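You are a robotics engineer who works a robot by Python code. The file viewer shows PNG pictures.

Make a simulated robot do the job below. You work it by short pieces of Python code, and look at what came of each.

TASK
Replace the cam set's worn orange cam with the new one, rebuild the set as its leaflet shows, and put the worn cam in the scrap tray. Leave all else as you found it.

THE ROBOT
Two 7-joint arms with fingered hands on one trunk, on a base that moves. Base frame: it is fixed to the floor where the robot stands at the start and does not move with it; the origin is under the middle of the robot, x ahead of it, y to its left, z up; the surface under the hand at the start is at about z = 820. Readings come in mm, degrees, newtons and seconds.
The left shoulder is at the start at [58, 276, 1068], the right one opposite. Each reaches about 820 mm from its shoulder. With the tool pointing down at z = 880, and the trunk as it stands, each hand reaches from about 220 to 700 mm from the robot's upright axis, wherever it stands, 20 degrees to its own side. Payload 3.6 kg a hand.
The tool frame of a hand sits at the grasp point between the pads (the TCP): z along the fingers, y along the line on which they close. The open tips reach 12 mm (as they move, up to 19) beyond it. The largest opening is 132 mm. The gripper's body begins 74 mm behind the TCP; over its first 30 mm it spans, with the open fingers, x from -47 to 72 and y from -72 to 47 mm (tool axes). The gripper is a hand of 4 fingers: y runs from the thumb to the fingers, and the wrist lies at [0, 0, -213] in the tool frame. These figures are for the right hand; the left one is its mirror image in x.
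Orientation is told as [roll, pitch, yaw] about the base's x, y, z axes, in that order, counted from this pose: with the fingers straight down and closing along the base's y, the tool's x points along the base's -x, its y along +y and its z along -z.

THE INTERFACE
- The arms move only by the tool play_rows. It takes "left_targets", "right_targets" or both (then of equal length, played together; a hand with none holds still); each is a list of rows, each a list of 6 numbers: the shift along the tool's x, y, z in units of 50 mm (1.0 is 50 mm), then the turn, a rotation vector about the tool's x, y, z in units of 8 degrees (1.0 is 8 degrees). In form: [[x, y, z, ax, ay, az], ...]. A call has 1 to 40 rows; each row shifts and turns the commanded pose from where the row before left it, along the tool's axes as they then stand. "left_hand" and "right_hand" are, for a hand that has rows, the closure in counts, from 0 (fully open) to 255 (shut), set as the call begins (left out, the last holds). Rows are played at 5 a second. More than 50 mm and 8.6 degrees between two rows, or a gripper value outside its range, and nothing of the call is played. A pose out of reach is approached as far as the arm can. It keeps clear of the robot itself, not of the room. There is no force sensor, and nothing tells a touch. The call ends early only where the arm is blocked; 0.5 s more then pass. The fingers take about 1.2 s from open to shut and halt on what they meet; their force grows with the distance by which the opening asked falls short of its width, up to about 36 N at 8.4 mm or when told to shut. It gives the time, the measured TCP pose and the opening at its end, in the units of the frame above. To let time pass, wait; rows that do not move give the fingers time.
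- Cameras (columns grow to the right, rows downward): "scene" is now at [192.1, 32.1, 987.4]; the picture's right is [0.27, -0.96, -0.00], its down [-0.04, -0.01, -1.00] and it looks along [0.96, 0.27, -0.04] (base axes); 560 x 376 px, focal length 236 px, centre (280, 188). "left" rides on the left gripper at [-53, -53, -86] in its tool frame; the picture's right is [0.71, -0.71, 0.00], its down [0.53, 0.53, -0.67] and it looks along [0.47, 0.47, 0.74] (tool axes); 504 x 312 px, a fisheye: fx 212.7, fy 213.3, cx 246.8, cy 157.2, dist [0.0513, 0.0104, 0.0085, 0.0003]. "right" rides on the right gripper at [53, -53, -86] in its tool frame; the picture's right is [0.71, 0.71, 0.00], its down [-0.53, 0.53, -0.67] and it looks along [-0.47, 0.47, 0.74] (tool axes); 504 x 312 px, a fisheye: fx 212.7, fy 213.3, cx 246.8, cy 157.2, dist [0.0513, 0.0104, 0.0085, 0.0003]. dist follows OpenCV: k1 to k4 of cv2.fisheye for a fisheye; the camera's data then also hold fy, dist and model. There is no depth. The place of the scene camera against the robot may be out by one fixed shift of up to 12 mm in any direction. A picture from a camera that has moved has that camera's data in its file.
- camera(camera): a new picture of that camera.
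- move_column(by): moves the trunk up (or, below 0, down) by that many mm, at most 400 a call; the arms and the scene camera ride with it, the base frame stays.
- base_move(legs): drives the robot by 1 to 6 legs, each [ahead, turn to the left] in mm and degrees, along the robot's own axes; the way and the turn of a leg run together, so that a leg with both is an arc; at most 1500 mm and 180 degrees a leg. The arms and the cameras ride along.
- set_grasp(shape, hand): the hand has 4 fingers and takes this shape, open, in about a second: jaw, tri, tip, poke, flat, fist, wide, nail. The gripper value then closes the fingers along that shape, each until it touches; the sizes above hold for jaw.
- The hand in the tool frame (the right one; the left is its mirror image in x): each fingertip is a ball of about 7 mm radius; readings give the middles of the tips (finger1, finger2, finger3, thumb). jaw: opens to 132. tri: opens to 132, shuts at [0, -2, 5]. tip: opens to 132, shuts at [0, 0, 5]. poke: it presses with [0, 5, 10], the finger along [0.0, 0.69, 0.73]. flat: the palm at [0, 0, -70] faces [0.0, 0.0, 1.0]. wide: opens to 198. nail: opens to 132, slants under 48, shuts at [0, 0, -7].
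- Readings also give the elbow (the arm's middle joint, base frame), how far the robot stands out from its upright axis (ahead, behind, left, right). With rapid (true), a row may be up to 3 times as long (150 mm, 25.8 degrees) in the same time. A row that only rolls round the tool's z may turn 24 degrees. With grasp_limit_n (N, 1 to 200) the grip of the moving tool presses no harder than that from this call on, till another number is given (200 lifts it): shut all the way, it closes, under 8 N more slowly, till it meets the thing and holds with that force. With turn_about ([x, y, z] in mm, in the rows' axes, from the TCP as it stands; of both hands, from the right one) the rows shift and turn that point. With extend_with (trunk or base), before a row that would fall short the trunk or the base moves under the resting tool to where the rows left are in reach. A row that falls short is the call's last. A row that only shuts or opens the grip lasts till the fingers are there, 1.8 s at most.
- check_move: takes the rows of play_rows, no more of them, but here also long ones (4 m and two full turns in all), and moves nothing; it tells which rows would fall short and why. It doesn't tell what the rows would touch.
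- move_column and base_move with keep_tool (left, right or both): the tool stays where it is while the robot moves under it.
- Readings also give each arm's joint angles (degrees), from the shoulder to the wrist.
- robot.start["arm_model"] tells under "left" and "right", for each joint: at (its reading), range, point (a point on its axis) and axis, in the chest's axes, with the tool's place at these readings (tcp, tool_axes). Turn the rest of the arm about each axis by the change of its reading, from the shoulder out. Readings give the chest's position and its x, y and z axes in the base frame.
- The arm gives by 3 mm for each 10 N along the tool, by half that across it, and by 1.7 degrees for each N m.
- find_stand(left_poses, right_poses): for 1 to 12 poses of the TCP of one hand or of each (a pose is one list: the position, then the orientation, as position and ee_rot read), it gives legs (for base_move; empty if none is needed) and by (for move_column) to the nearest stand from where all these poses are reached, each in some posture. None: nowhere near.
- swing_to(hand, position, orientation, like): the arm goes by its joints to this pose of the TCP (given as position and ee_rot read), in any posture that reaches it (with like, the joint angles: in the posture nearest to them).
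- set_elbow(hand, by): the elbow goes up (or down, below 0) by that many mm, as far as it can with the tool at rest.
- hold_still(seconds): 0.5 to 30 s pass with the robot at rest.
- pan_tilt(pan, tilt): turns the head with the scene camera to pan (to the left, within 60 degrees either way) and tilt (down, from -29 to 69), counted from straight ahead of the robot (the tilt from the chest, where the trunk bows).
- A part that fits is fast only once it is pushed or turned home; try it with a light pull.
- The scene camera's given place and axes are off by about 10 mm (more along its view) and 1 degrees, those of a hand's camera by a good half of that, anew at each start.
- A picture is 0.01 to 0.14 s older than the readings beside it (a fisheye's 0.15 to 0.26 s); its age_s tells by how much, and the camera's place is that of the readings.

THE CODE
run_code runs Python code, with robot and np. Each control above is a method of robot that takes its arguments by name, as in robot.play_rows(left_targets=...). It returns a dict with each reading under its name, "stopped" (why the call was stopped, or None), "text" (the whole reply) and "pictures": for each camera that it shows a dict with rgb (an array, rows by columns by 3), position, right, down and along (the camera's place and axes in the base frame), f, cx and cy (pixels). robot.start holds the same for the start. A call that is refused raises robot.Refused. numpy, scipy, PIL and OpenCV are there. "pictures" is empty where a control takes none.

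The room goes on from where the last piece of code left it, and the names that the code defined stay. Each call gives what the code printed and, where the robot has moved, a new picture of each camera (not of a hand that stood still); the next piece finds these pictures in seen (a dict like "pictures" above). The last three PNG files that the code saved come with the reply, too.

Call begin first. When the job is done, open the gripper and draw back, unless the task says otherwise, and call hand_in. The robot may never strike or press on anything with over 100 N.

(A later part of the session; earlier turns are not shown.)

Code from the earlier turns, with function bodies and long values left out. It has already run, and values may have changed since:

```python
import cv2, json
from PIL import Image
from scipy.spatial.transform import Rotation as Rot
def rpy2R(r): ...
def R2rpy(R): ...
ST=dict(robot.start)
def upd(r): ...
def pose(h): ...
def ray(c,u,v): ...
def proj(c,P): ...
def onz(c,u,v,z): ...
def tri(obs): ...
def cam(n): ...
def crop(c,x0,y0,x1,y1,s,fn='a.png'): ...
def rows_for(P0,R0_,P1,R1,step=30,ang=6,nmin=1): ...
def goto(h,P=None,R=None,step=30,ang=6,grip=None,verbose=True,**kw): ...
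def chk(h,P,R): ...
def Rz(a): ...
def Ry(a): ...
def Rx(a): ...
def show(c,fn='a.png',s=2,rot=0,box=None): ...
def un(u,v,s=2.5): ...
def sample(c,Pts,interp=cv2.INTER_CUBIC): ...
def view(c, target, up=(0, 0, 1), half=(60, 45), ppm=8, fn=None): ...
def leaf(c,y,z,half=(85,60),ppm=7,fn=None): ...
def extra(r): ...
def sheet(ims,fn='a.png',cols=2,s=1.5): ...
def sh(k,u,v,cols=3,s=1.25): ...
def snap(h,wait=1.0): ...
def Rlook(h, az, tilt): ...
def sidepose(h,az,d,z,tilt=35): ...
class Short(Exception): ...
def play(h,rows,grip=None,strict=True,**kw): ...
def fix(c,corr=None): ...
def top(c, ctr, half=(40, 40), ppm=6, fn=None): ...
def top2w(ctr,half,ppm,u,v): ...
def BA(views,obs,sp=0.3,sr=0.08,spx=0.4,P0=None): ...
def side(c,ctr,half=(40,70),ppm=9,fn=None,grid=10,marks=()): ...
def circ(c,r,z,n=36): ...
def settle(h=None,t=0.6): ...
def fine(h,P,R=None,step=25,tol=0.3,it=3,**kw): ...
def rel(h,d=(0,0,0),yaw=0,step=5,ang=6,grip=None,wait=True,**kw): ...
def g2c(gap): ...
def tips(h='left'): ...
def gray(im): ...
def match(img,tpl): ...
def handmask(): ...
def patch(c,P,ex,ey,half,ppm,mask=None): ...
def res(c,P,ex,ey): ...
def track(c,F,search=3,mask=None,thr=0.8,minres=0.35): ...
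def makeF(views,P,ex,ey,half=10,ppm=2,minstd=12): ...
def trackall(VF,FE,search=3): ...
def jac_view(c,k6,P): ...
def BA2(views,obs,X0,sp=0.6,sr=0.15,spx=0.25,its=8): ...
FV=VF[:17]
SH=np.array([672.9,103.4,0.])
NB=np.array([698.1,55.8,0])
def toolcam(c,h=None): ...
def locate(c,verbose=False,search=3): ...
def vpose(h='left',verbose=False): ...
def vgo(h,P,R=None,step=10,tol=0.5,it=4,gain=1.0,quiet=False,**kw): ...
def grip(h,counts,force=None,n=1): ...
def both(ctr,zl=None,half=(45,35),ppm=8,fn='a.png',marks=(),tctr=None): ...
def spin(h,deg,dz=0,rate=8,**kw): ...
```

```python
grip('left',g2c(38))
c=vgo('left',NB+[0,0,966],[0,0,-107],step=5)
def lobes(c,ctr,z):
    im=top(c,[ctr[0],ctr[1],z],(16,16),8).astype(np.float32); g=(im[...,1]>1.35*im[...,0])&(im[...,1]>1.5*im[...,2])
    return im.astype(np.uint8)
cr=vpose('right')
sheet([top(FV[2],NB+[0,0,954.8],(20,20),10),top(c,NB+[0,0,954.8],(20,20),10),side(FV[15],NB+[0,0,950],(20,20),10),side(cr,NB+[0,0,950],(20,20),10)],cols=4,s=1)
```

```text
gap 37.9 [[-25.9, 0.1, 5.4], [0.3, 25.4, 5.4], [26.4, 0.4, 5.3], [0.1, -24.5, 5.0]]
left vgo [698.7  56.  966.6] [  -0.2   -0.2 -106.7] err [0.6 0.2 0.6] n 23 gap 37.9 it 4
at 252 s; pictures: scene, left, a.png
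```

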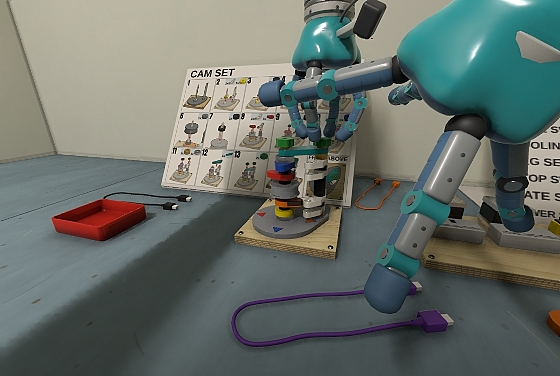

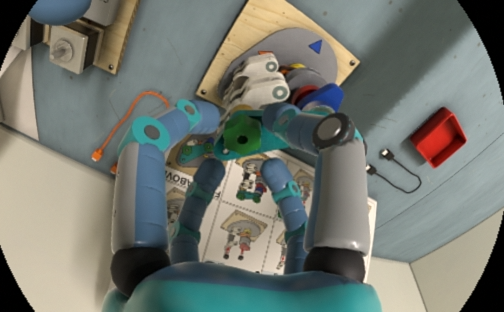

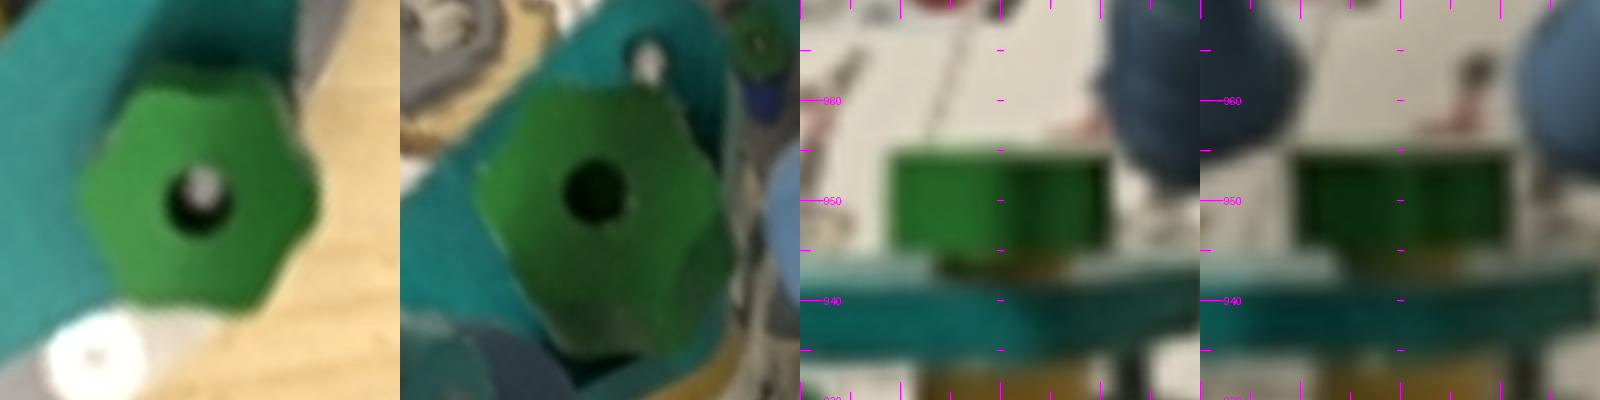

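```python
LOG=[]
_vpose=vpose
def vpose(h='left',verbose=False):
    c=locate(snap(h,0),verbose); LOG.append(c); return c
def tv(c,z=0,half=(22,22),ppm=9):
    # the plane z (tool frame) seen from above, in tool-fixed axes with the camera at the bottom
    tc=toolcam(c); xs=(np.arange(int(2*half[0]*ppm))+.5)/ppm-half[0]; ys=(np.arange(int(2*half[1]*ppm))+.5)/ppm-half[1]
    sg=-1 if c['h']=='left' else 1
    dn=np.array([sg,-1,0])/2**.5; rt=np.cross([0,0,1.],dn)*-1
    return sample(tc,np.array([0,0,z])+xs[None,:,None]*rt+ys[:,None,None]*dn)
vgo('left',NB+[0,0,955.6],[0,0,-107],step=5)
grip('left',255,20)
a=vpose()
spin('left',20,rate=4); b=vpose(); print(ST['left_fingertips'],b['vP'])
spin('left',20,rate=4); c=vpose(); print(ST['left_fingertips'],c['vP'])
sheet([tv(k,0.8) for k in(a,b,c)]+[top(k,NB+[0,0,954.8],(22,22),9) for k in(a,b,c)],cols=3,s=1)
```

```text
left vgo [698.8  55.8 955.7] [  -0.2   -0.1 -107. ] err [0.7 0.  0.1] n 17 gap 38.2 it 4
gap 19.9 [[-15.3, 0.1, 5.5], [-0.1, 16.1, 4.7], [14.9, -0.5, 5.1], [0.5, -15.6, 4.2]]
[[-14.7, -0.2, 4.7], [-0.2, 15.9, 3.8], [16.2, 0.5, 5.5], [0.2, -15.3, 4.3]] [697.5  55.4 955. ]
[[-14.7, -0.2, 4.7], [-0.2, 15.9, 3.8], [16.2, 0.5, 5.5], [0.2, -15.3, 4.3]] [698.   55.1 955.4]
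at 265 s; pictures: scene, left, a.png
```

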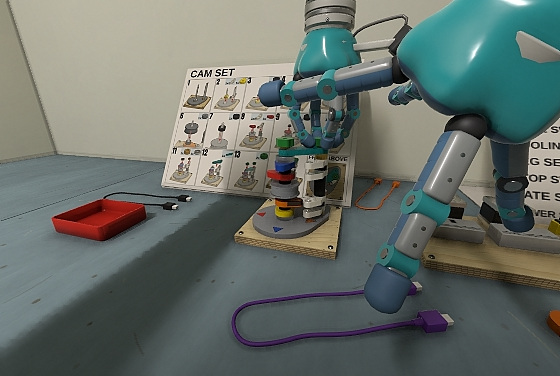

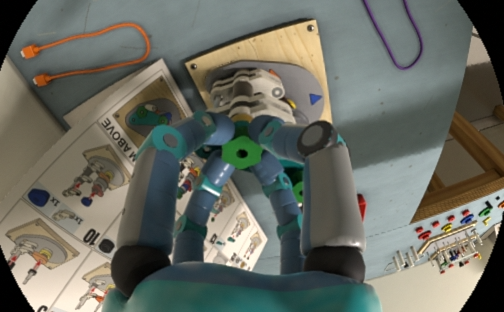

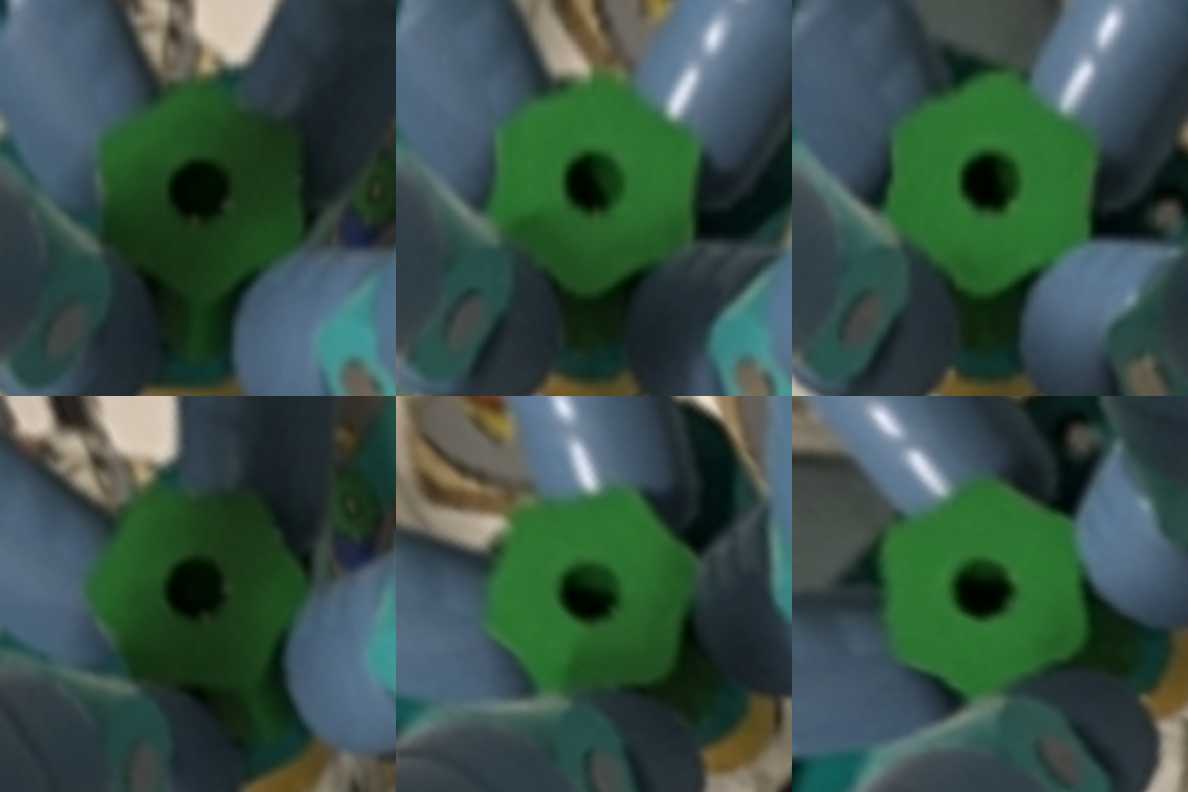

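```python
ims=[];ims2=[]
for i in range(3):
    spin('left',60,rate=8); c=vpose(); cr=vpose('right'); print(ST['left_fingertips'],c['vP'],R2rpy(c['vR']),c['n'],ST['left_joint angles'][-1])
    ims.append(tv(c,0.8)); ims2.append(side(cr,NB+[0,0,950],(22,22),9))
sheet(ims+ims2,cols=3,s=1)
```

```text
[[-14.7, -0.2, 4.7], [-0.2, 15.9, 3.8], [16.2, 0.5, 5.5], [0.2, -15.3, 4.3]] [698.7  55.  955.5] [-0.1 -0.1 -7.3] 35 -41.0
[[-15.6, 0.2, 5.0], [0.4, 16.0, 5.0], [16.3, 0.4, 6.1], [0.2, -16.0, 3.5]] [698.1  55.7 955.8] [-0.  -0.2 53.1] 8 19.3
[[-16.1, -0.5, 4.9], [-0.3, 14.5, 4.1], [15.3, 0.1, 4.9], [0.2, -16.0, 3.5]] [698.   56.  955.5] [ -0.    0.  112.8] 13 79.0
at 275 s; pictures: scene, left, a.png
```

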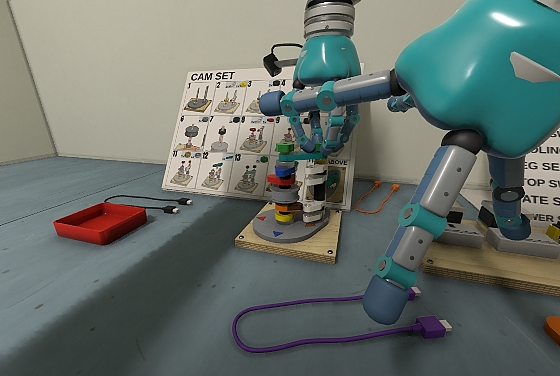

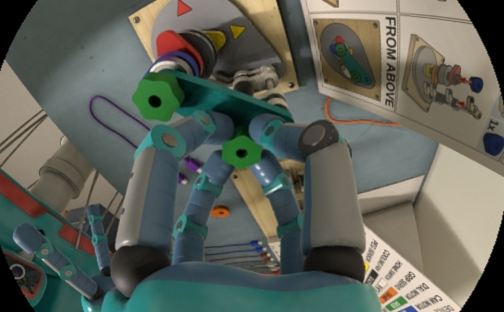

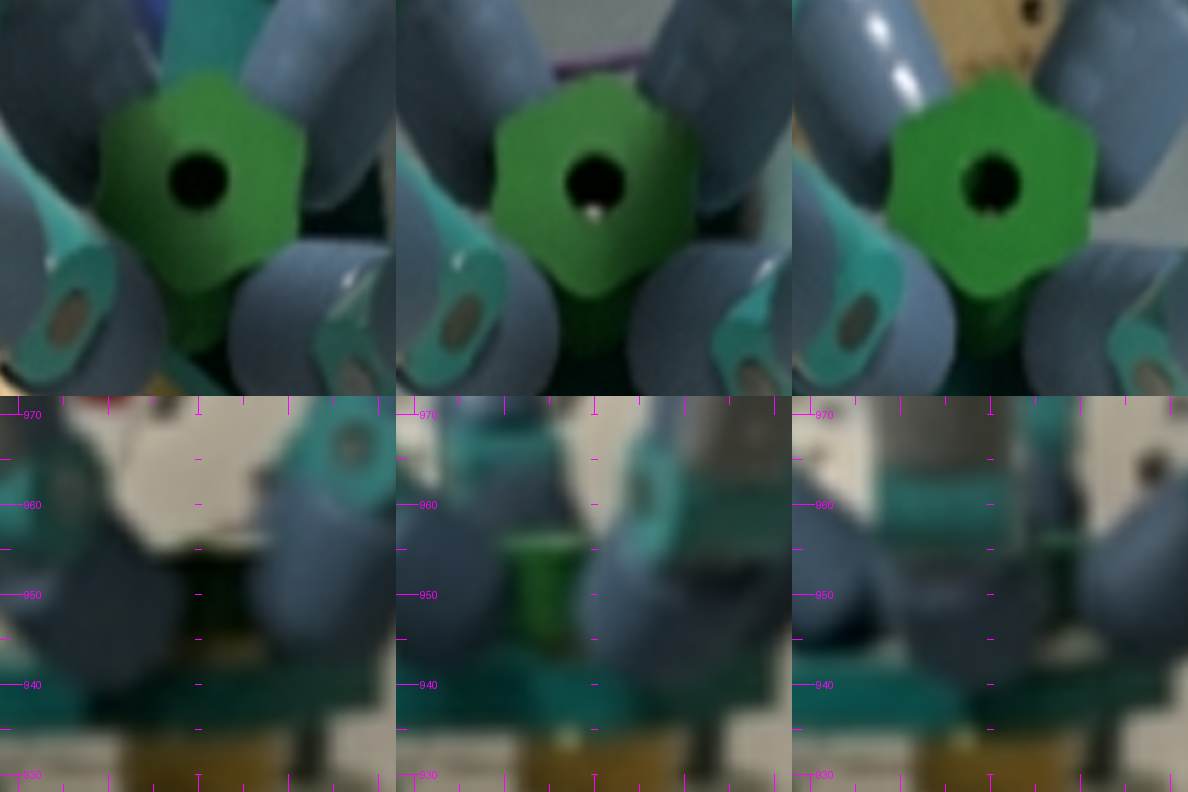

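```python
for i in range(3):
    play('left',[[0,0,-1/50,0,0,0]]*2); settle(); c=vpose(); print(2*(i+1),c['vP'],c['n'],ST['left_finger_gap'])
cr=vpose('right')
sheet([tv(c,0.8),side(cr,NB+[0,0,950],(22,22),9)],cols=2,s=1)
```

```text
2 [698.2  55.8 955.6] 13 21.4
4 [698.4  55.6 956.1] 11 21.4
6 [698.4  55.6 956.5] 11 20.8
at 279 s; pictures: scene, a.png
```

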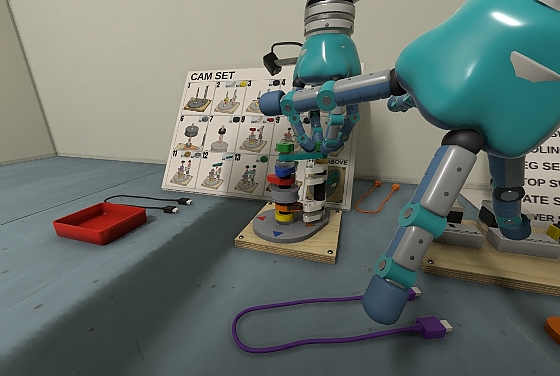

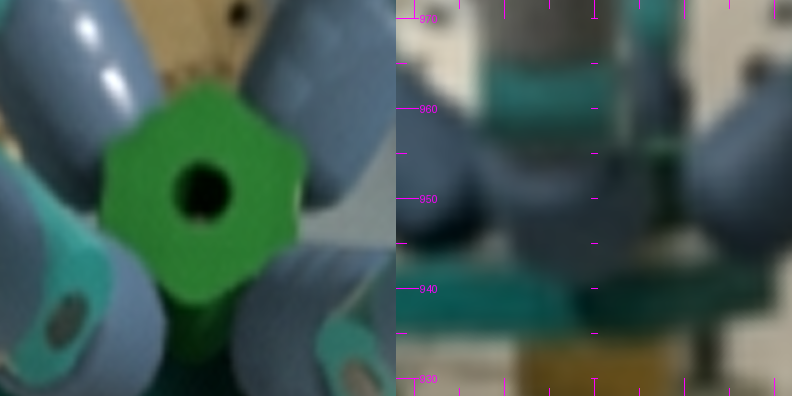

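```python
play('left',[[0,0,2.5/50,0,0,0]]*2); settle()
TURN={'B':215,'A':0}
grip('left',g2c(36))
play('left',[[0,0,-5/50,0,0,0]]*2); spin('left',-220,rate=20)
c=vgo('left',NB+[0,0,967],[0,0,-107],step=5,it=2)
cr2=vpose('right')
cr1=[k for k in LOG if k['h']=='right'][0]
a=side(FV[15],NB+[0,0,948],(20,14),16); b=side(cr2,NB+[0,0,948],(20,14),16)
sheet([a,b],cols=2,s=1)
for im in(a,b):
    col=im[:,260:380].astype(float).mean(1); print([(round(962-i/16,1),int(col[i,0]),int(col[i,1])) for i in range(70,330,8)])
```

```text
gap 36.4 [[-24.5, 0.4, 5.1], [0.1, 25.3, 4.9], [24.7, -0.2, 5.5], [0.1, -24.9, 4.9]]
left vgo [697.8  55.9 967. ] [   0.1   -0.  -107.4] err [-0.3  0.1  0. ] n 19 gap 36.4 it 2
[(957.6, 219, 212), (957.1, 219, 214), (956.6, 209, 208), (956.1, 194, 197), (955.6, 164, 174), (955.1, 136, 153), (954.6, 100, 124), (954.1, 72, 102), (953.6, 46, 82), (953.1, 32, 73), (952.6, 25, 69), (952.1, 23, 69), (951.6, 24, 72), (951.1, 24, 72), (950.6, 24, 73), (950.1, 24, 73), (949.6, 25, 74), (949.1, 25, 74), (948.6, 25, 74), (948.1, 25, 75), (947.6, 25, 75), (947.1, 25, 75), (946.6, 26, 74), (946.1, 29, 73), (945.6, 32, 72), (945.1, 37, 70), (944.6, 41, 67), (944.1, 44, 61), (943.6, 43, 53), (943.1, 41, 48), (942.6, 41, 48), (942.1, 40, 52), (941.6, 37, 56)]
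[(957.6, 162, 154), (957.1, 150, 145), (956.6, 134, 133), (956.1, 117, 119), (955.6, 89, 97), (955.1, 67, 79), (954.6, 44, 62), (954.1, 27, 49), (953.6, 20, 45), (953.1, 13, 42), (952.6, 12, 43), (952.1, 13, 46), (951.6, 13, 47), (951.1, 14, 47), (950.6, 14, 48), (950.1, 14, 49), (949.6, 14, 49), (949.1, 14, 49), (948.6, 15, 49), (948.1, 15, 48), (947.6, 16, 47), (947.1, 19, 47), (946.6, 23, 48), (946.1, 28, 48), (945.6, 35, 49), (945.1, 39, 49), (944.6, 43, 50), (944.1, 47, 51), (943.6, 48, 52), (943.1, 47, 53), (942.6, 44, 53), (942.1, 37, 51), (941.6, 29, 48)]
at 290 s; pictures: scene, left, a.png
```

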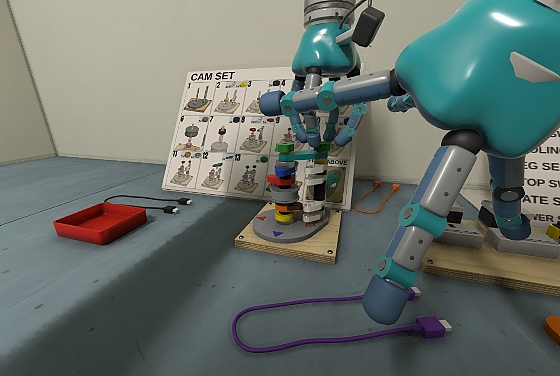

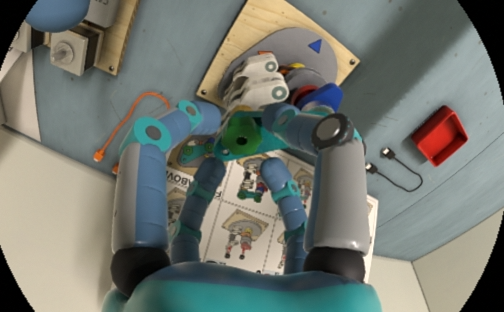

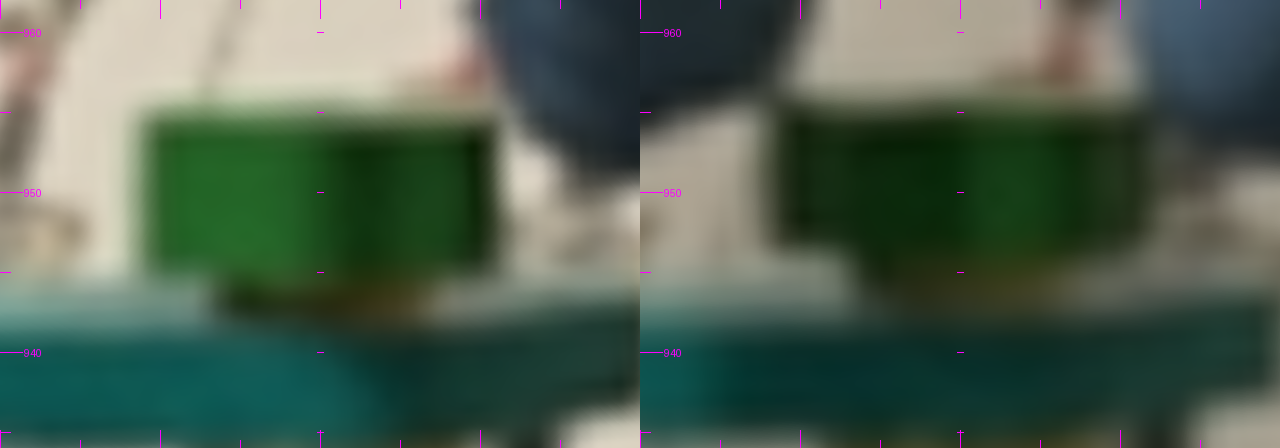

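```python
goto('right',*sidepose('right',42,162,947,38)); settle()
def unstroke(N,z,key,y0=-125,deg=300,pitch=1.4,force=20):
    vgo('left',N+[0,0,z],[0,0,y0],step=5,tol=0.6,it=3)
    grip('left',255,force); a=vpose()
    spin('left',deg,dz=pitch*deg/360+0.5,rate=12); TURN[key]+=deg
    b=vpose(); play('left',[[0,0,-1/50,0,0,0]]*4); settle(); c=vpose()
    print('turned',TURN[key],'z: gripped %.1f turned %.1f pulled %.1f'%(a['vP'][2],b['vP'][2],c['vP'][2]),b['vP'],b['n'],c['n'])
    free=c['vP'][2]-b['vP'][2]>2.2
    if not free:
        play('left',[[0,0,2/50,0,0,0]]*2); settle()
        grip('left',g2c(35)); spin('left',-deg,dz=0,rate=20)
    return free,a,b,c
f,a,b,c=unstroke(NB,956.8,'B')
c2=vpose(); cr=vpose('right')
sheet([tv(a,0.8),tv(b,0.8),tv(c,0.8),side(cr,NB+[0,0,950],(22,22),9)],cols=4,s=1); print(f)
```

```text
right at [551.6  -3.8 948.2] [ 29.  -25.5  -9.7] err [-0.9  1.2  1.2] 0.3 gap 196.2
left vgo [698.1  56.2 956.9] [  -0.3   -0.1 -125. ] err [0.  0.4 0.1] n 34 gap 36.4 it 1
gap 18.5 [[-16.6, 0.1, 4.1], [0.7, 16.5, 4.9], [15.3, -0.2, 5.3], [-0.7, -15.6, 4.7]]
turned 515 z: gripped 956.4 turned 957.2 pulled 958.0 [698.5  56.1 957.2] 40 41
gap 36.2 [[-24.2, -0.1, 5.0], [-0.5, 24.0, 5.0], [24.0, -0.4, 5.2], [0.2, -24.4, 5.2]]
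False
at 313 s; pictures: scene, right, left, a.png
```

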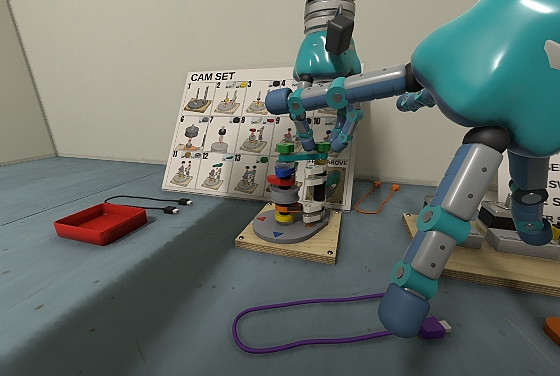

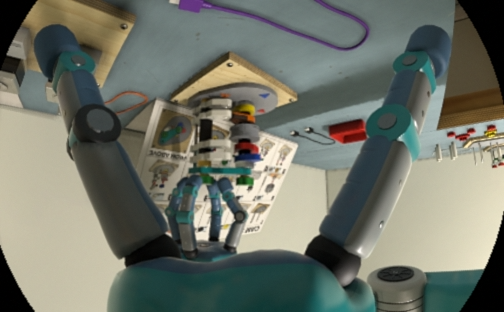

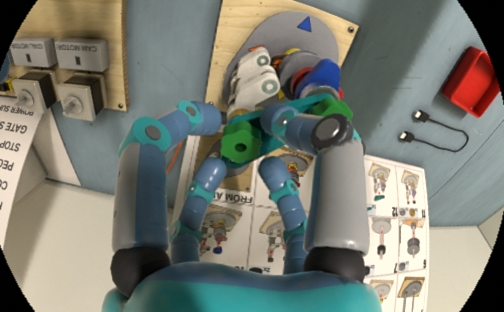

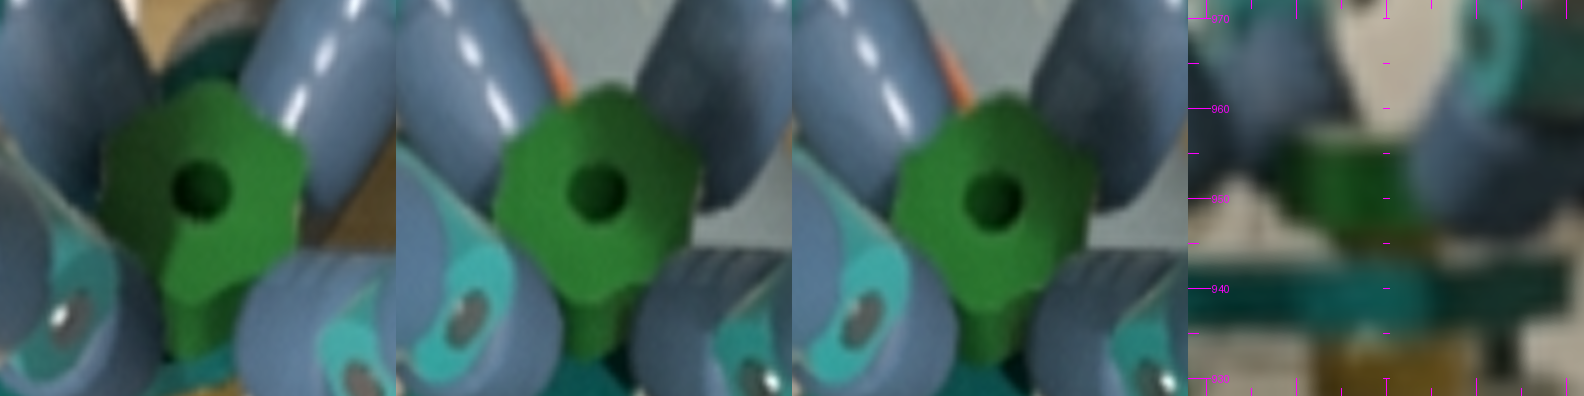

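```python
ims=[]
for i in range(4):
    f,a,b,c=unstroke(NB,955.7+1.1*TURN['B']/360,'B',pitch=1.1)
    cr=vpose('right'); ims+= [tv(a,0.8,ppm=6),tv(c,0.8,ppm=6),side(cr,NB+[0,0,950],(22,22),6)]
    if f: break
sheet(ims,cols=6,s=1); print(f)
```

```text
left vgo [697.6  55.8 956.8] [  -0.1   -0.2 -124.8] err [-0.5  0.  -0.5] n 34 gap 36.2 it 2
gap 21.6 [[-16.3, -0.2, 3.6], [-0.3, 15.9, 3.6], [16.4, 0.4, 4.2], [0.1, -15.4, 3.5]]
turned 815 z: gripped 956.2 turned 957.1 pulled 957.8 [698.3  56.4 957.1] 41 42
gap 35.2 [[-24.1, -0.4, 4.7], [0.2, 23.5, 5.1], [23.8, -0.2, 5.7], [0.3, -24.6, 5.0]]
left vgo [698.6  55.7 958.4] [   0.2   -0.  -124.9] err [ 0.5 -0.1  0.2] n 35 gap 35.2 it 3
gap 19.8 [[-15.3, 0.5, 4.5], [0.2, 15.7, 3.8], [14.2, 0.0, 4.5], [0.3, -15.9, 5.2]]
turned 1115 z: gripped 957.4 turned 958.4 pulled 959.5 [699.8  55.8 958.4] 26 42
gap 34.8 [[-24.1, -0.6, 4.8], [-0.1, 25.0, 4.9], [23.5, 0.0, 5.7], [-0.2, -24.2, 5.3]]
left vgo [697.8  55.8 959. ] [  -0.     0.1 -124.9] err [-0.3  0.  -0.1] n 35 gap 34.8 it 3
gap 19.5 [[-16.0, -0.1, 4.5], [-0.1, 16.7, 5.4], [16.1, 0.2, 5.3], [0.3, -15.5, 5.4]]
turned 1415 z: gripped 958.1 turned 959.0 pulled 959.7 [698.4  56.4 959. ] 42 41
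gap 34.8 [[-24.8, -0.3, 4.4], [-0.6, 24.1, 4.6], [23.6, 0.3, 4.8], [-0.2, -24.1, 5.8]]
left vgo [697.6  55.7 959.7] [  -0.3   -0.1 -125.1] err [-0.5 -0.1 -0.3] n 34 gap 34.8 it 2
gap 20.0 [[-15.4, 1.1, 4.6], [0.0, 16.5, 5.0], [17.1, -0.4, 4.2], [0.3, -14.8, 5.2]]
turned 1715 z: gripped 959.1 turned 962.9 pulled 967.3 [698.   54.4 962.9] 43 44
True
at 396 s; pictures: scene, left, a.png
```

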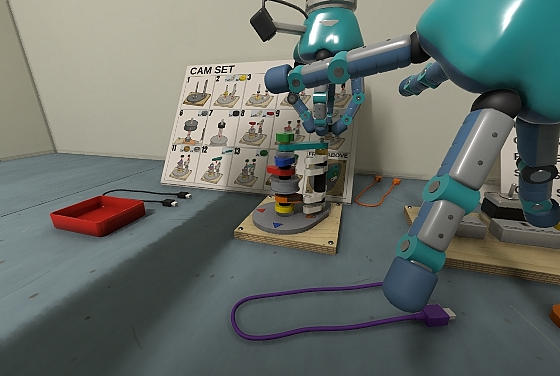

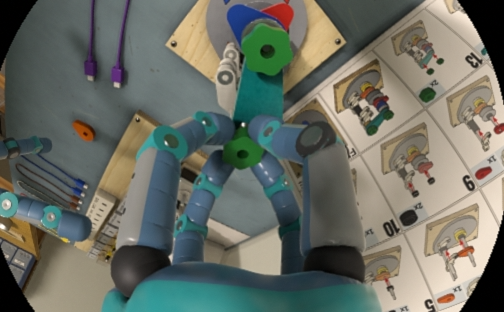

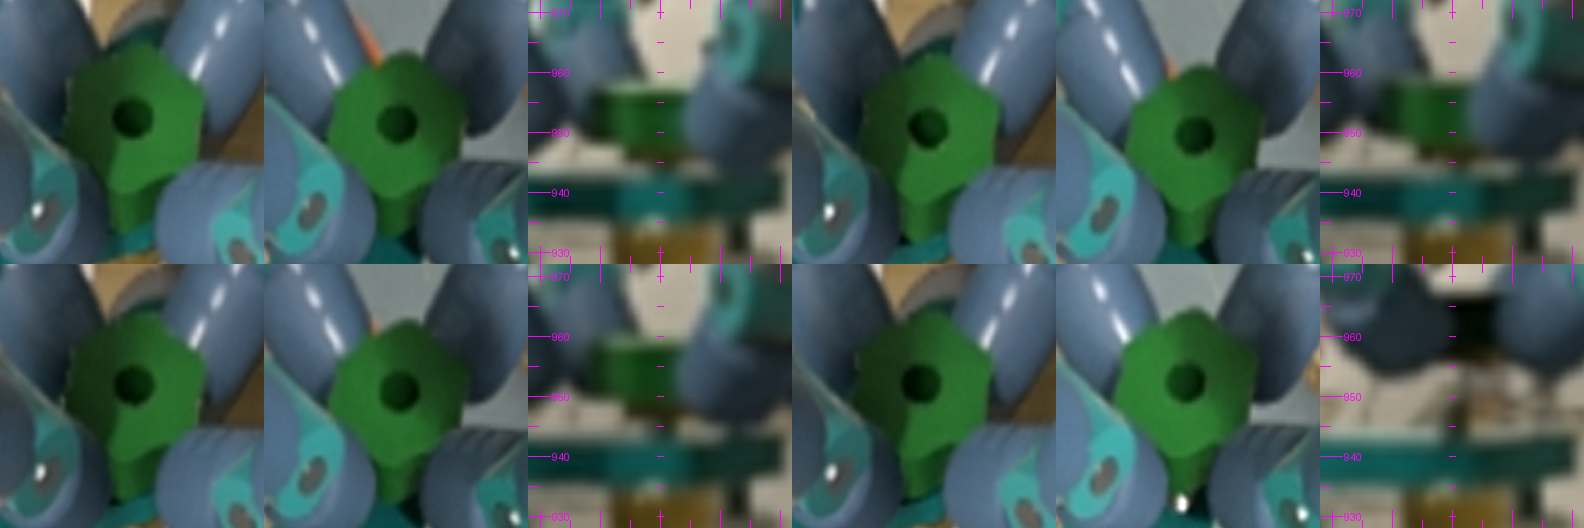

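```python
def rows_dz(dz,step):
    n=int(np.ceil(abs(dz)/step)); return [[0,0,-dz/n/50,0,0,0]]*n
play('left',rows_dz(12,2)); play('left',rows_dz(30,10)); spin('left',-300,rate=15)
cr=vpose('right'); side(cr,(SH+NB)/2+[0,0,945],(50,22),12,fn='s0.png')
goto('left',[530,280,1020],[0,0,-135],step=20); settle()
c=vpose('left',True)
im=top(c,[590,260,820.7],(260,220),2).copy()
for x in range(400,801,50): cv2.putText(im,str(x),(0,int((590+220-x)*2)),0,0.5,(255,0,255),1); cv2.line(im,(0,(810-x)*2),(1040,(810-x)*2),(255,150,255),1)
for y in range(0,521,50): cv2.putText(im,str(y),((520-y)*2,15),0,0.5,(255,0,255),1); cv2.line(im,((520-y)*2,0),((520-y)*2,880),(255,150,255),1)
Image.fromarray(im).save('s1.png')
print(onz(vpose('left'),0,0,820))
```

```text
left at [ 527.8  279.6 1019.2] [   0.     0.1 -135. ] err [-2.2 -0.4 -0.8] 0.1 gap 20.0
left seen TCP [528.23, 279.44, 1019.19] [-0.02, 0.07, -134.97] read [ 527.8  279.4 1019.2] n 20 res 0.15
[380.6 -98.6 820. ]
at 409 s; pictures: scene, left, s0.png, s1.png
```

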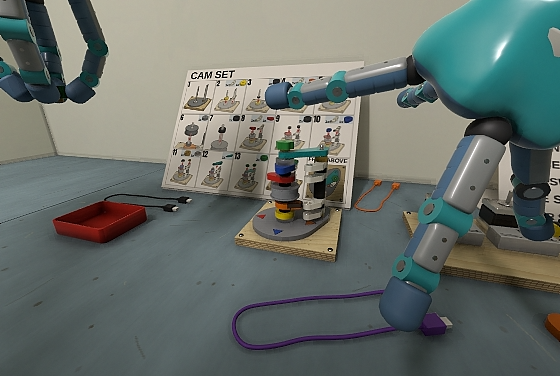

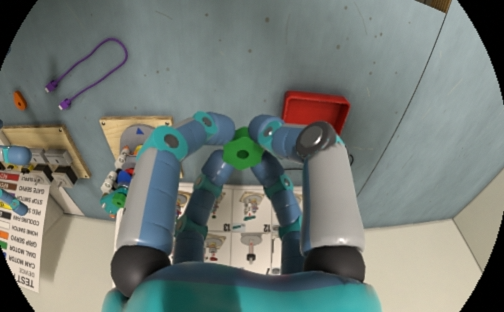

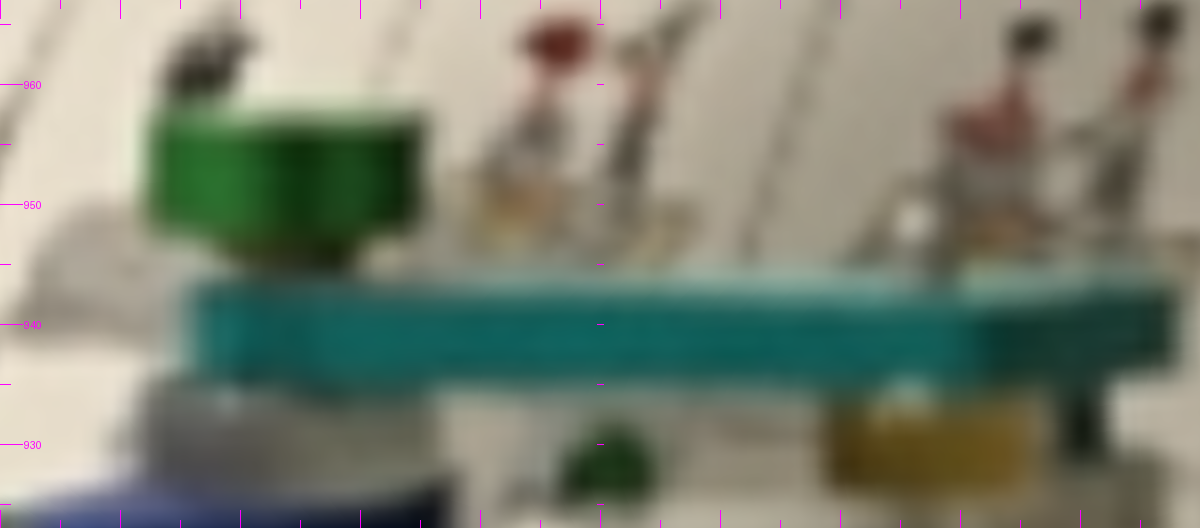

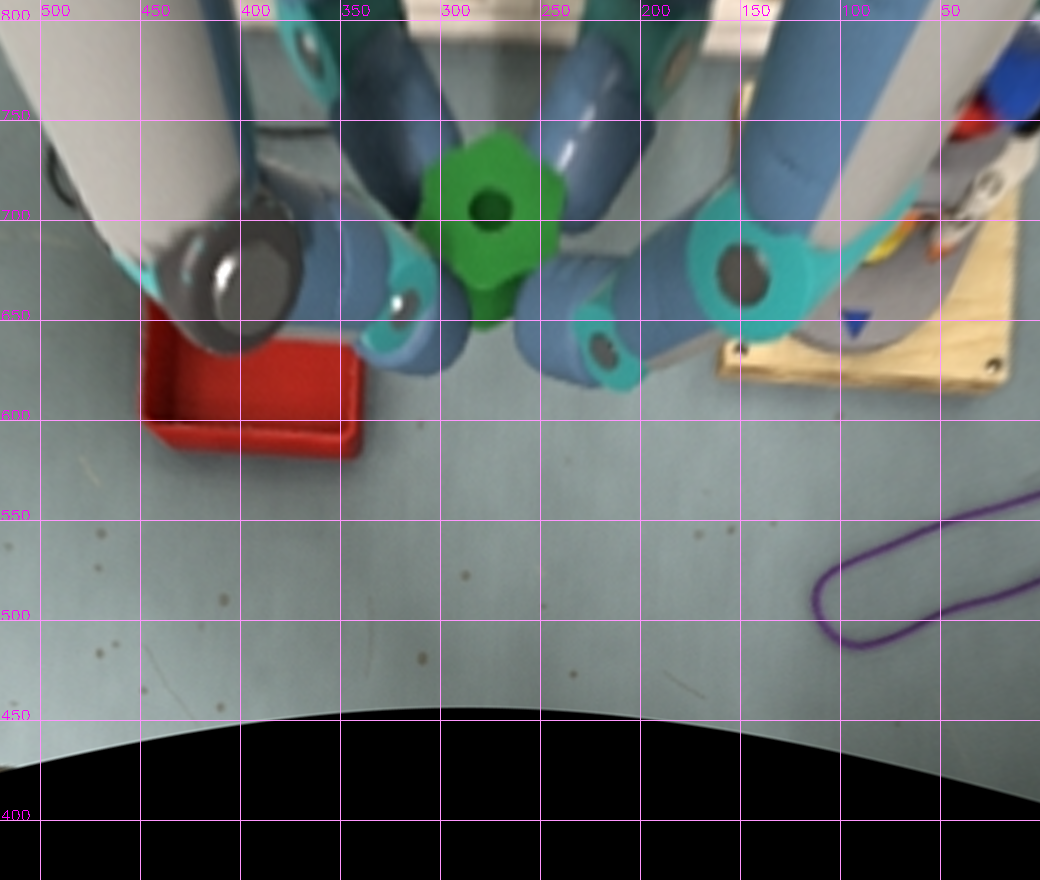

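```python
goto('left',[520,415,900],[0,0,-135],step=25); settle()
c=vgo('left',[520,415,845],[0,0,-135],step=10,it=2,tol=0.8)
for i in range(6):
    z0=c['vP'][2]; play('left',rows_dz(-8 if i==0 else -1.5,2)); settle(); c=vpose(); print(c['vP'],c['tcp'],c['n'])
    if i>0 and z0-c['vP'][2]<0.6 and c['vP'][2]<835: break
show(c,s=2)
```

```text
>> left hand out of reach, approached as far as the arm can: row 5 (row 5: joint 7 at its end (1 is at the shoulder); short by 6.0 mm and 0.0 degrees)
STOPPED None [524.8 361.4 947.4] [47.0, 77.4, -23.7, 121.5, -85.0, 107.7, -172.4]
Traceback (most recent call last):
  File "code47", line 2, in <module>
    goto('left',[520,415,900],[0,0,-135],step=25); settle()
    ~~~~^^^^^^^^^^^^^^^^^^^^^^^^^^^^^^^^^^^^^^^^^
  File "code3", line 21, in goto
    r=play(h,rows_for(P0,Ra,P,R,step,ang),grip,**kw)
  File "code20", line 11, in play
    if strict: raise Short()
               ^^^^^^^^^^^^^
Short
at 411 s; pictures: scene, left
```

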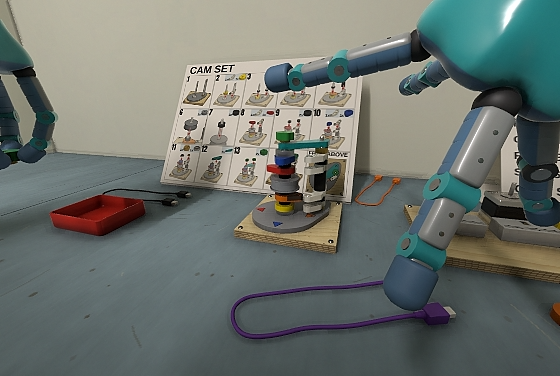

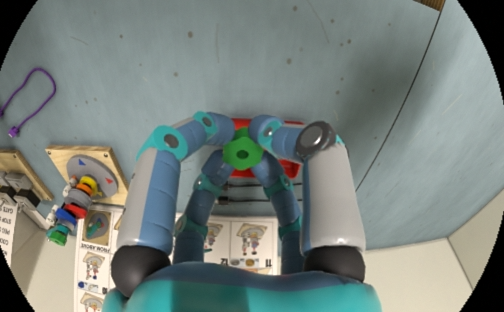

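```python
goto('left',[520,410,900],[0,0,-100],step=25); settle(); print(ST['left_joint angles'])
goto('left',[520,410,846],[0,0,-100],step=12); settle(); c=vpose('left',True)
def touchdown(zexp,h='left',step=1.0,nmax=8):
    c=vpose(h); d=c['vP'][2]-(zexp+2.0)
    if d>0.5: play(h,rows_dz(-d,2)); settle(); c=vpose(h)
    zs=[c['vP'][2]]
    for i in range(nmax):
        play(h,rows_dz(-step*1.5,1)); settle(); c=vpose(h); zs.append(c['vP'][2])
        if zs[-2]-zs[-1]<0.55 and zs[-1]<zexp+1.5: break
    print('touchdown',np.round(zs,1).tolist(),c['vP'],c['n'])
    return c
c=touchdown(833.8)
```

```text
left at [520.2 410.3 899.8] [   0.1   -0.1 -100.1] err [ 0.2  0.3 -0.2] 0.2 gap 20.1
[34.4, 85.1, -25.0, 120.0, -89.3, 95.1, -148.0]
left at [519.7 408.8 846. ] [ -0.1  -0.1 -99.6] err [-0.3 -1.2  0. ] 0.4 gap 20.0
left seen TCP [518.64, 407.47, 845.83] [0.0, -0.08, -99.7] read [519.6 408.8 846.1] n 12 res 0.10
touchdown [836.5, 834.1, 834.2] [518.6 408.3 834.2] 11
at 420 s; pictures: scene, left
```

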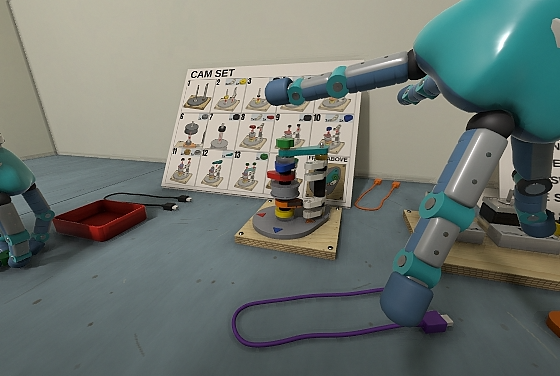

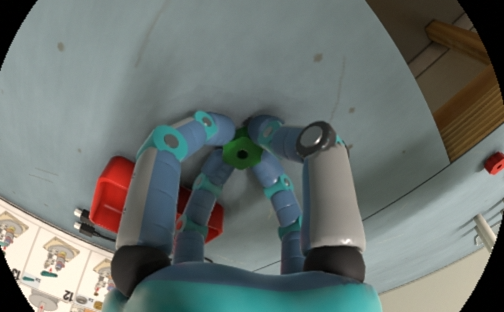

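```python
PLACE={'nutB':dict(c=c,P=c['vP'].copy(),R=c['vR'].copy())}
grip('left',g2c(38)); a=vpose()
play('left',rows_dz(30,6)); settle(); b=vpose()
sheet([tv(c,0.5),tv(a,0.5),top(b,[518.6,408.3,833.3],(22,22),9)],cols=3,s=1)
goto('left',[540,350,1000],[0,0,-100],step=25)
goto('left',[660,120,1000],[0,0,-115],step=25)
c=vgo('left',SH+[0,0,975],[0,0,-122],it=2)
cr,cl=both(SH+[0,0,955],957.4,fn='b.png')
```

```text
gap 38.0 [[-26.0, 0.0, 5.9], [0.2, 26.0, 4.8], [25.3, -0.9, 5.3], [-0.4, -24.5, 5.2]]
left at [540.5 350.8 999.1] [  -0.2    0.1 -100.2] err [ 0.5  0.8 -0.9] 0.3 gap 38.0
left at [ 660.7  121.  1003.1] [   0.1    0.2 -114.7] err [0.7 1.  3.1] 0.4 gap 38.0
left vgo [672.4 103.3 974.8] [   0.2   -0.1 -122.2] err [-0.5 -0.1 -0.2] n 28 gap 38.0 it 1
left seen [672.4 103.3 974.8] [   0.2   -0.1 -122.2] 28 right n 16
at 432 s; pictures: scene, left, a.png, b.png
```

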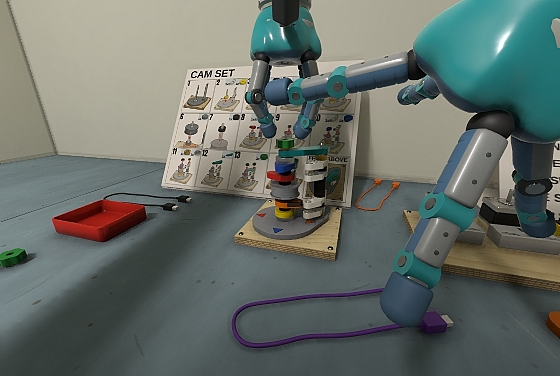

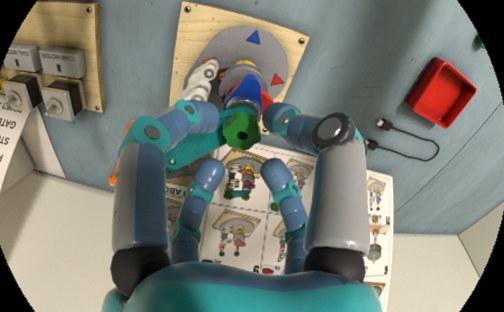

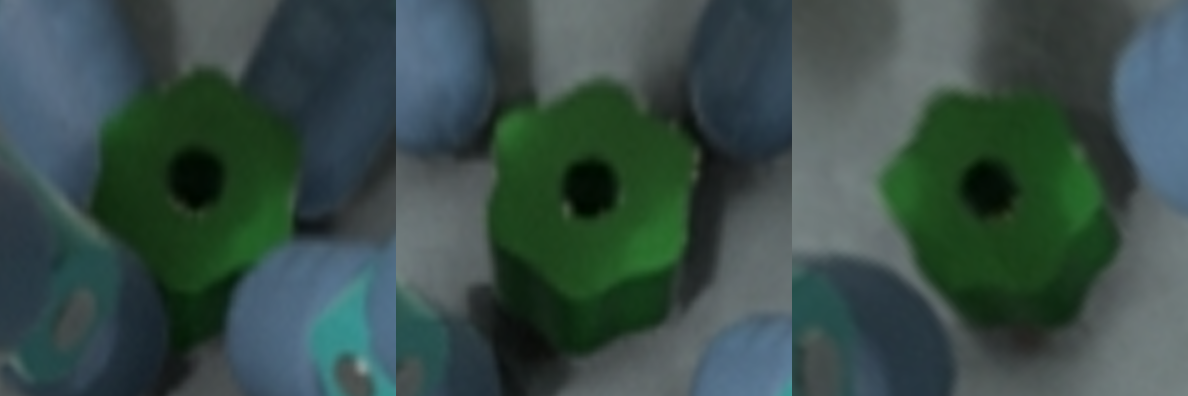

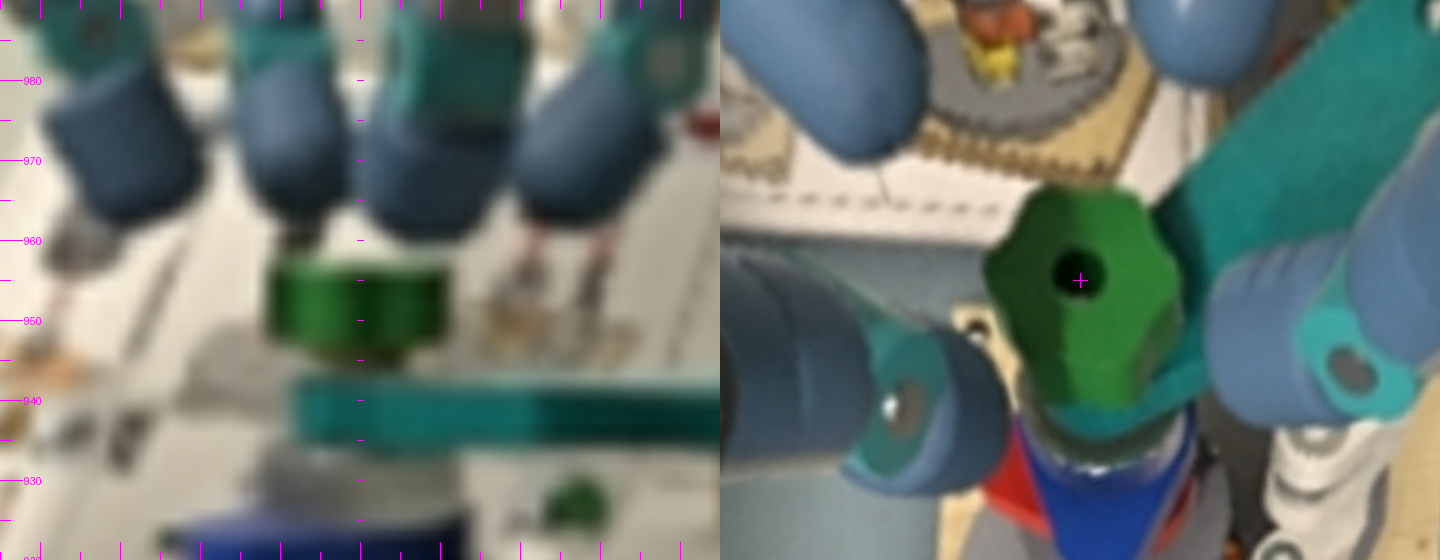

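```python
vgo('left',SH+[0,0,957.6],[0,0,-111],step=5,tol=0.6,it=3)
grip('left',255,20); a=vpose(); ra=vpose('right')
spin('left',20,rate=4); b=vpose(); rb=vpose('right'); print(a['vP'],b['vP'])
sheet([tv(a,0.5),tv(b,0.5),side(ra,SH+[0,0,905],(44,44),4.5),side(rb,SH+[0,0,905],(44,44),4.5)],cols=4,s=1)
```

```text
left vgo [672.9 103.4 957.5] [   0.2   -0.1 -111.3] err [ 0.   0.  -0.1] n 21 gap 38.0 it 1
gap 21.0 [[-15.7, 0.5, 4.7], [0.0, 15.9, 5.4], [15.2, 0.5, 3.9], [0.5, -15.8, 5.3]]
[673.  103.5 957.1] [672.9 103.3 957.2]
at 438 s; pictures: scene, left, a.png
```

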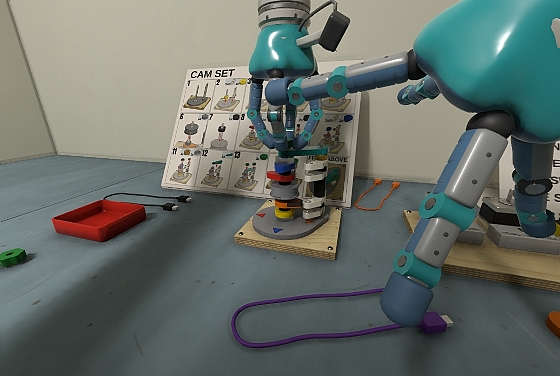

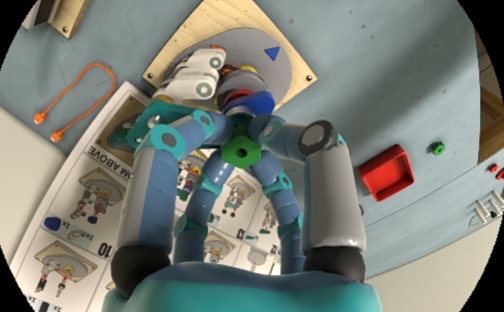

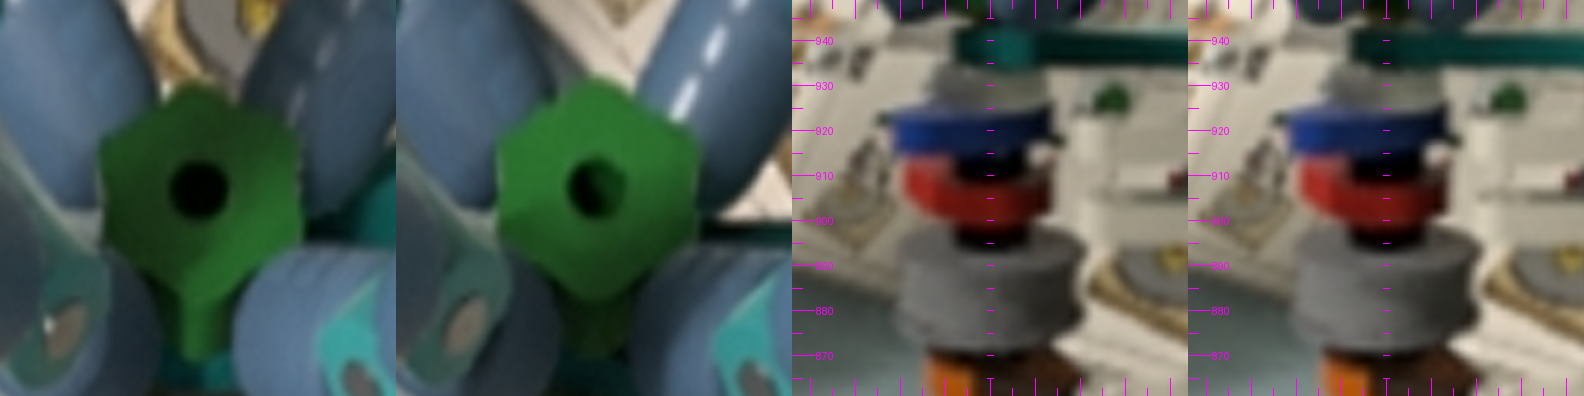

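```python
spin('left',280,dz=1.2,rate=12); TURN['A']=295
grip('left',g2c(35)); spin('left',-300,rate=20)
ims=[]
for i in range(6):
    f,a,b,c=unstroke(SH,957.8+1.0*TURN['A']/360,'A',y0=-113,pitch=1.0)
    cr=vpose('right'); ims+= [tv(a,0.8,ppm=6),tv(c,0.8,ppm=6),side(cr,SH+[0,0,950],(22,22),6)]
    if f: break
sheet(ims,cols=6,s=1); print(f)
```

```text
gap 35.3 [[-24.2, 0.0, 5.1], [-0.4, 24.3, 5.0], [24.4, 0.2, 3.7], [-0.3, -24.5, 5.5]]
left vgo [673.1 103.1 958.5] [   0.2    0.1 -112.9] err [ 0.2 -0.3 -0.1] n 19 gap 35.3 it 1
gap 20.5 [[-15.6, 0.6, 4.9], [-0.3, 14.8, 4.9], [15.5, 0.2, 4.5], [0.0, -16.2, 4.7]]
turned 595 z: gripped 958.1 turned 958.6 pulled 959.8 [673.1 103.3 958.6] 50 51
gap 34.6 [[-24.2, -0.1, 5.8], [-0.2, 24.5, 5.3], [24.0, 0.0, 4.6], [0.1, -24.3, 5.2]]
left vgo [672.5 103.5 960.1] [   0.2   -0.1 -112.9] err [-0.4  0.1  0.6] n 21 gap 34.6 it 2
gap 19.4 [[-16.1, 0.3, 5.4], [-0.7, 16.1, 4.9], [16.4, -0.1, 5.4], [0.0, -14.4, 5.0]]
turned 895 z: gripped 959.5 turned 960.4 pulled 960.8 [672.9 104.7 960.4] 52 51
gap 34.5 [[-24.2, 0.2, 4.0], [0.7, 23.3, 4.9], [24.0, -0.1, 4.7], [-0.2, -24.1, 5.3]]
left vgo [672.9 103.8 960.9] [   0.1    0.3 -113. ] err [-0.   0.4  0.6] n 21 gap 34.5 it 1
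gap 19.6 [[-15.2, 0.4, 5.3], [-0.3, 15.6, 4.3], [15.0, 0.0, 5.2], [0.6, -14.7, 5.2]]
turned 1195 z: gripped 959.6 turned 961.2 pulled 962.1 [673.5 103.9 961.2] 51 50
gap 34.9 [[-24.5, -0.1, 5.1], [0.3, 24.4, 4.7], [24.7, -0.3, 5.2], [0.2, -25.2, 5.8]]
left vgo [672.7 103.6 960.8] [  -0.1    0.1 -112.8] err [-0.2  0.2 -0.3] n 20 gap 34.9 it 3
gap 18.9 [[-14.9, 0.6, 6.0], [-0.3, 15.8, 3.5], [15.4, 0.3, 4.4], [0.4, -14.8, 4.9]]
turned 1495 z: gripped 960.3 turned 963.3 pulled 967.3 [674.3 103.9 963.3] 51 51
True
at 527 s; pictures: scene, left, a.png
```

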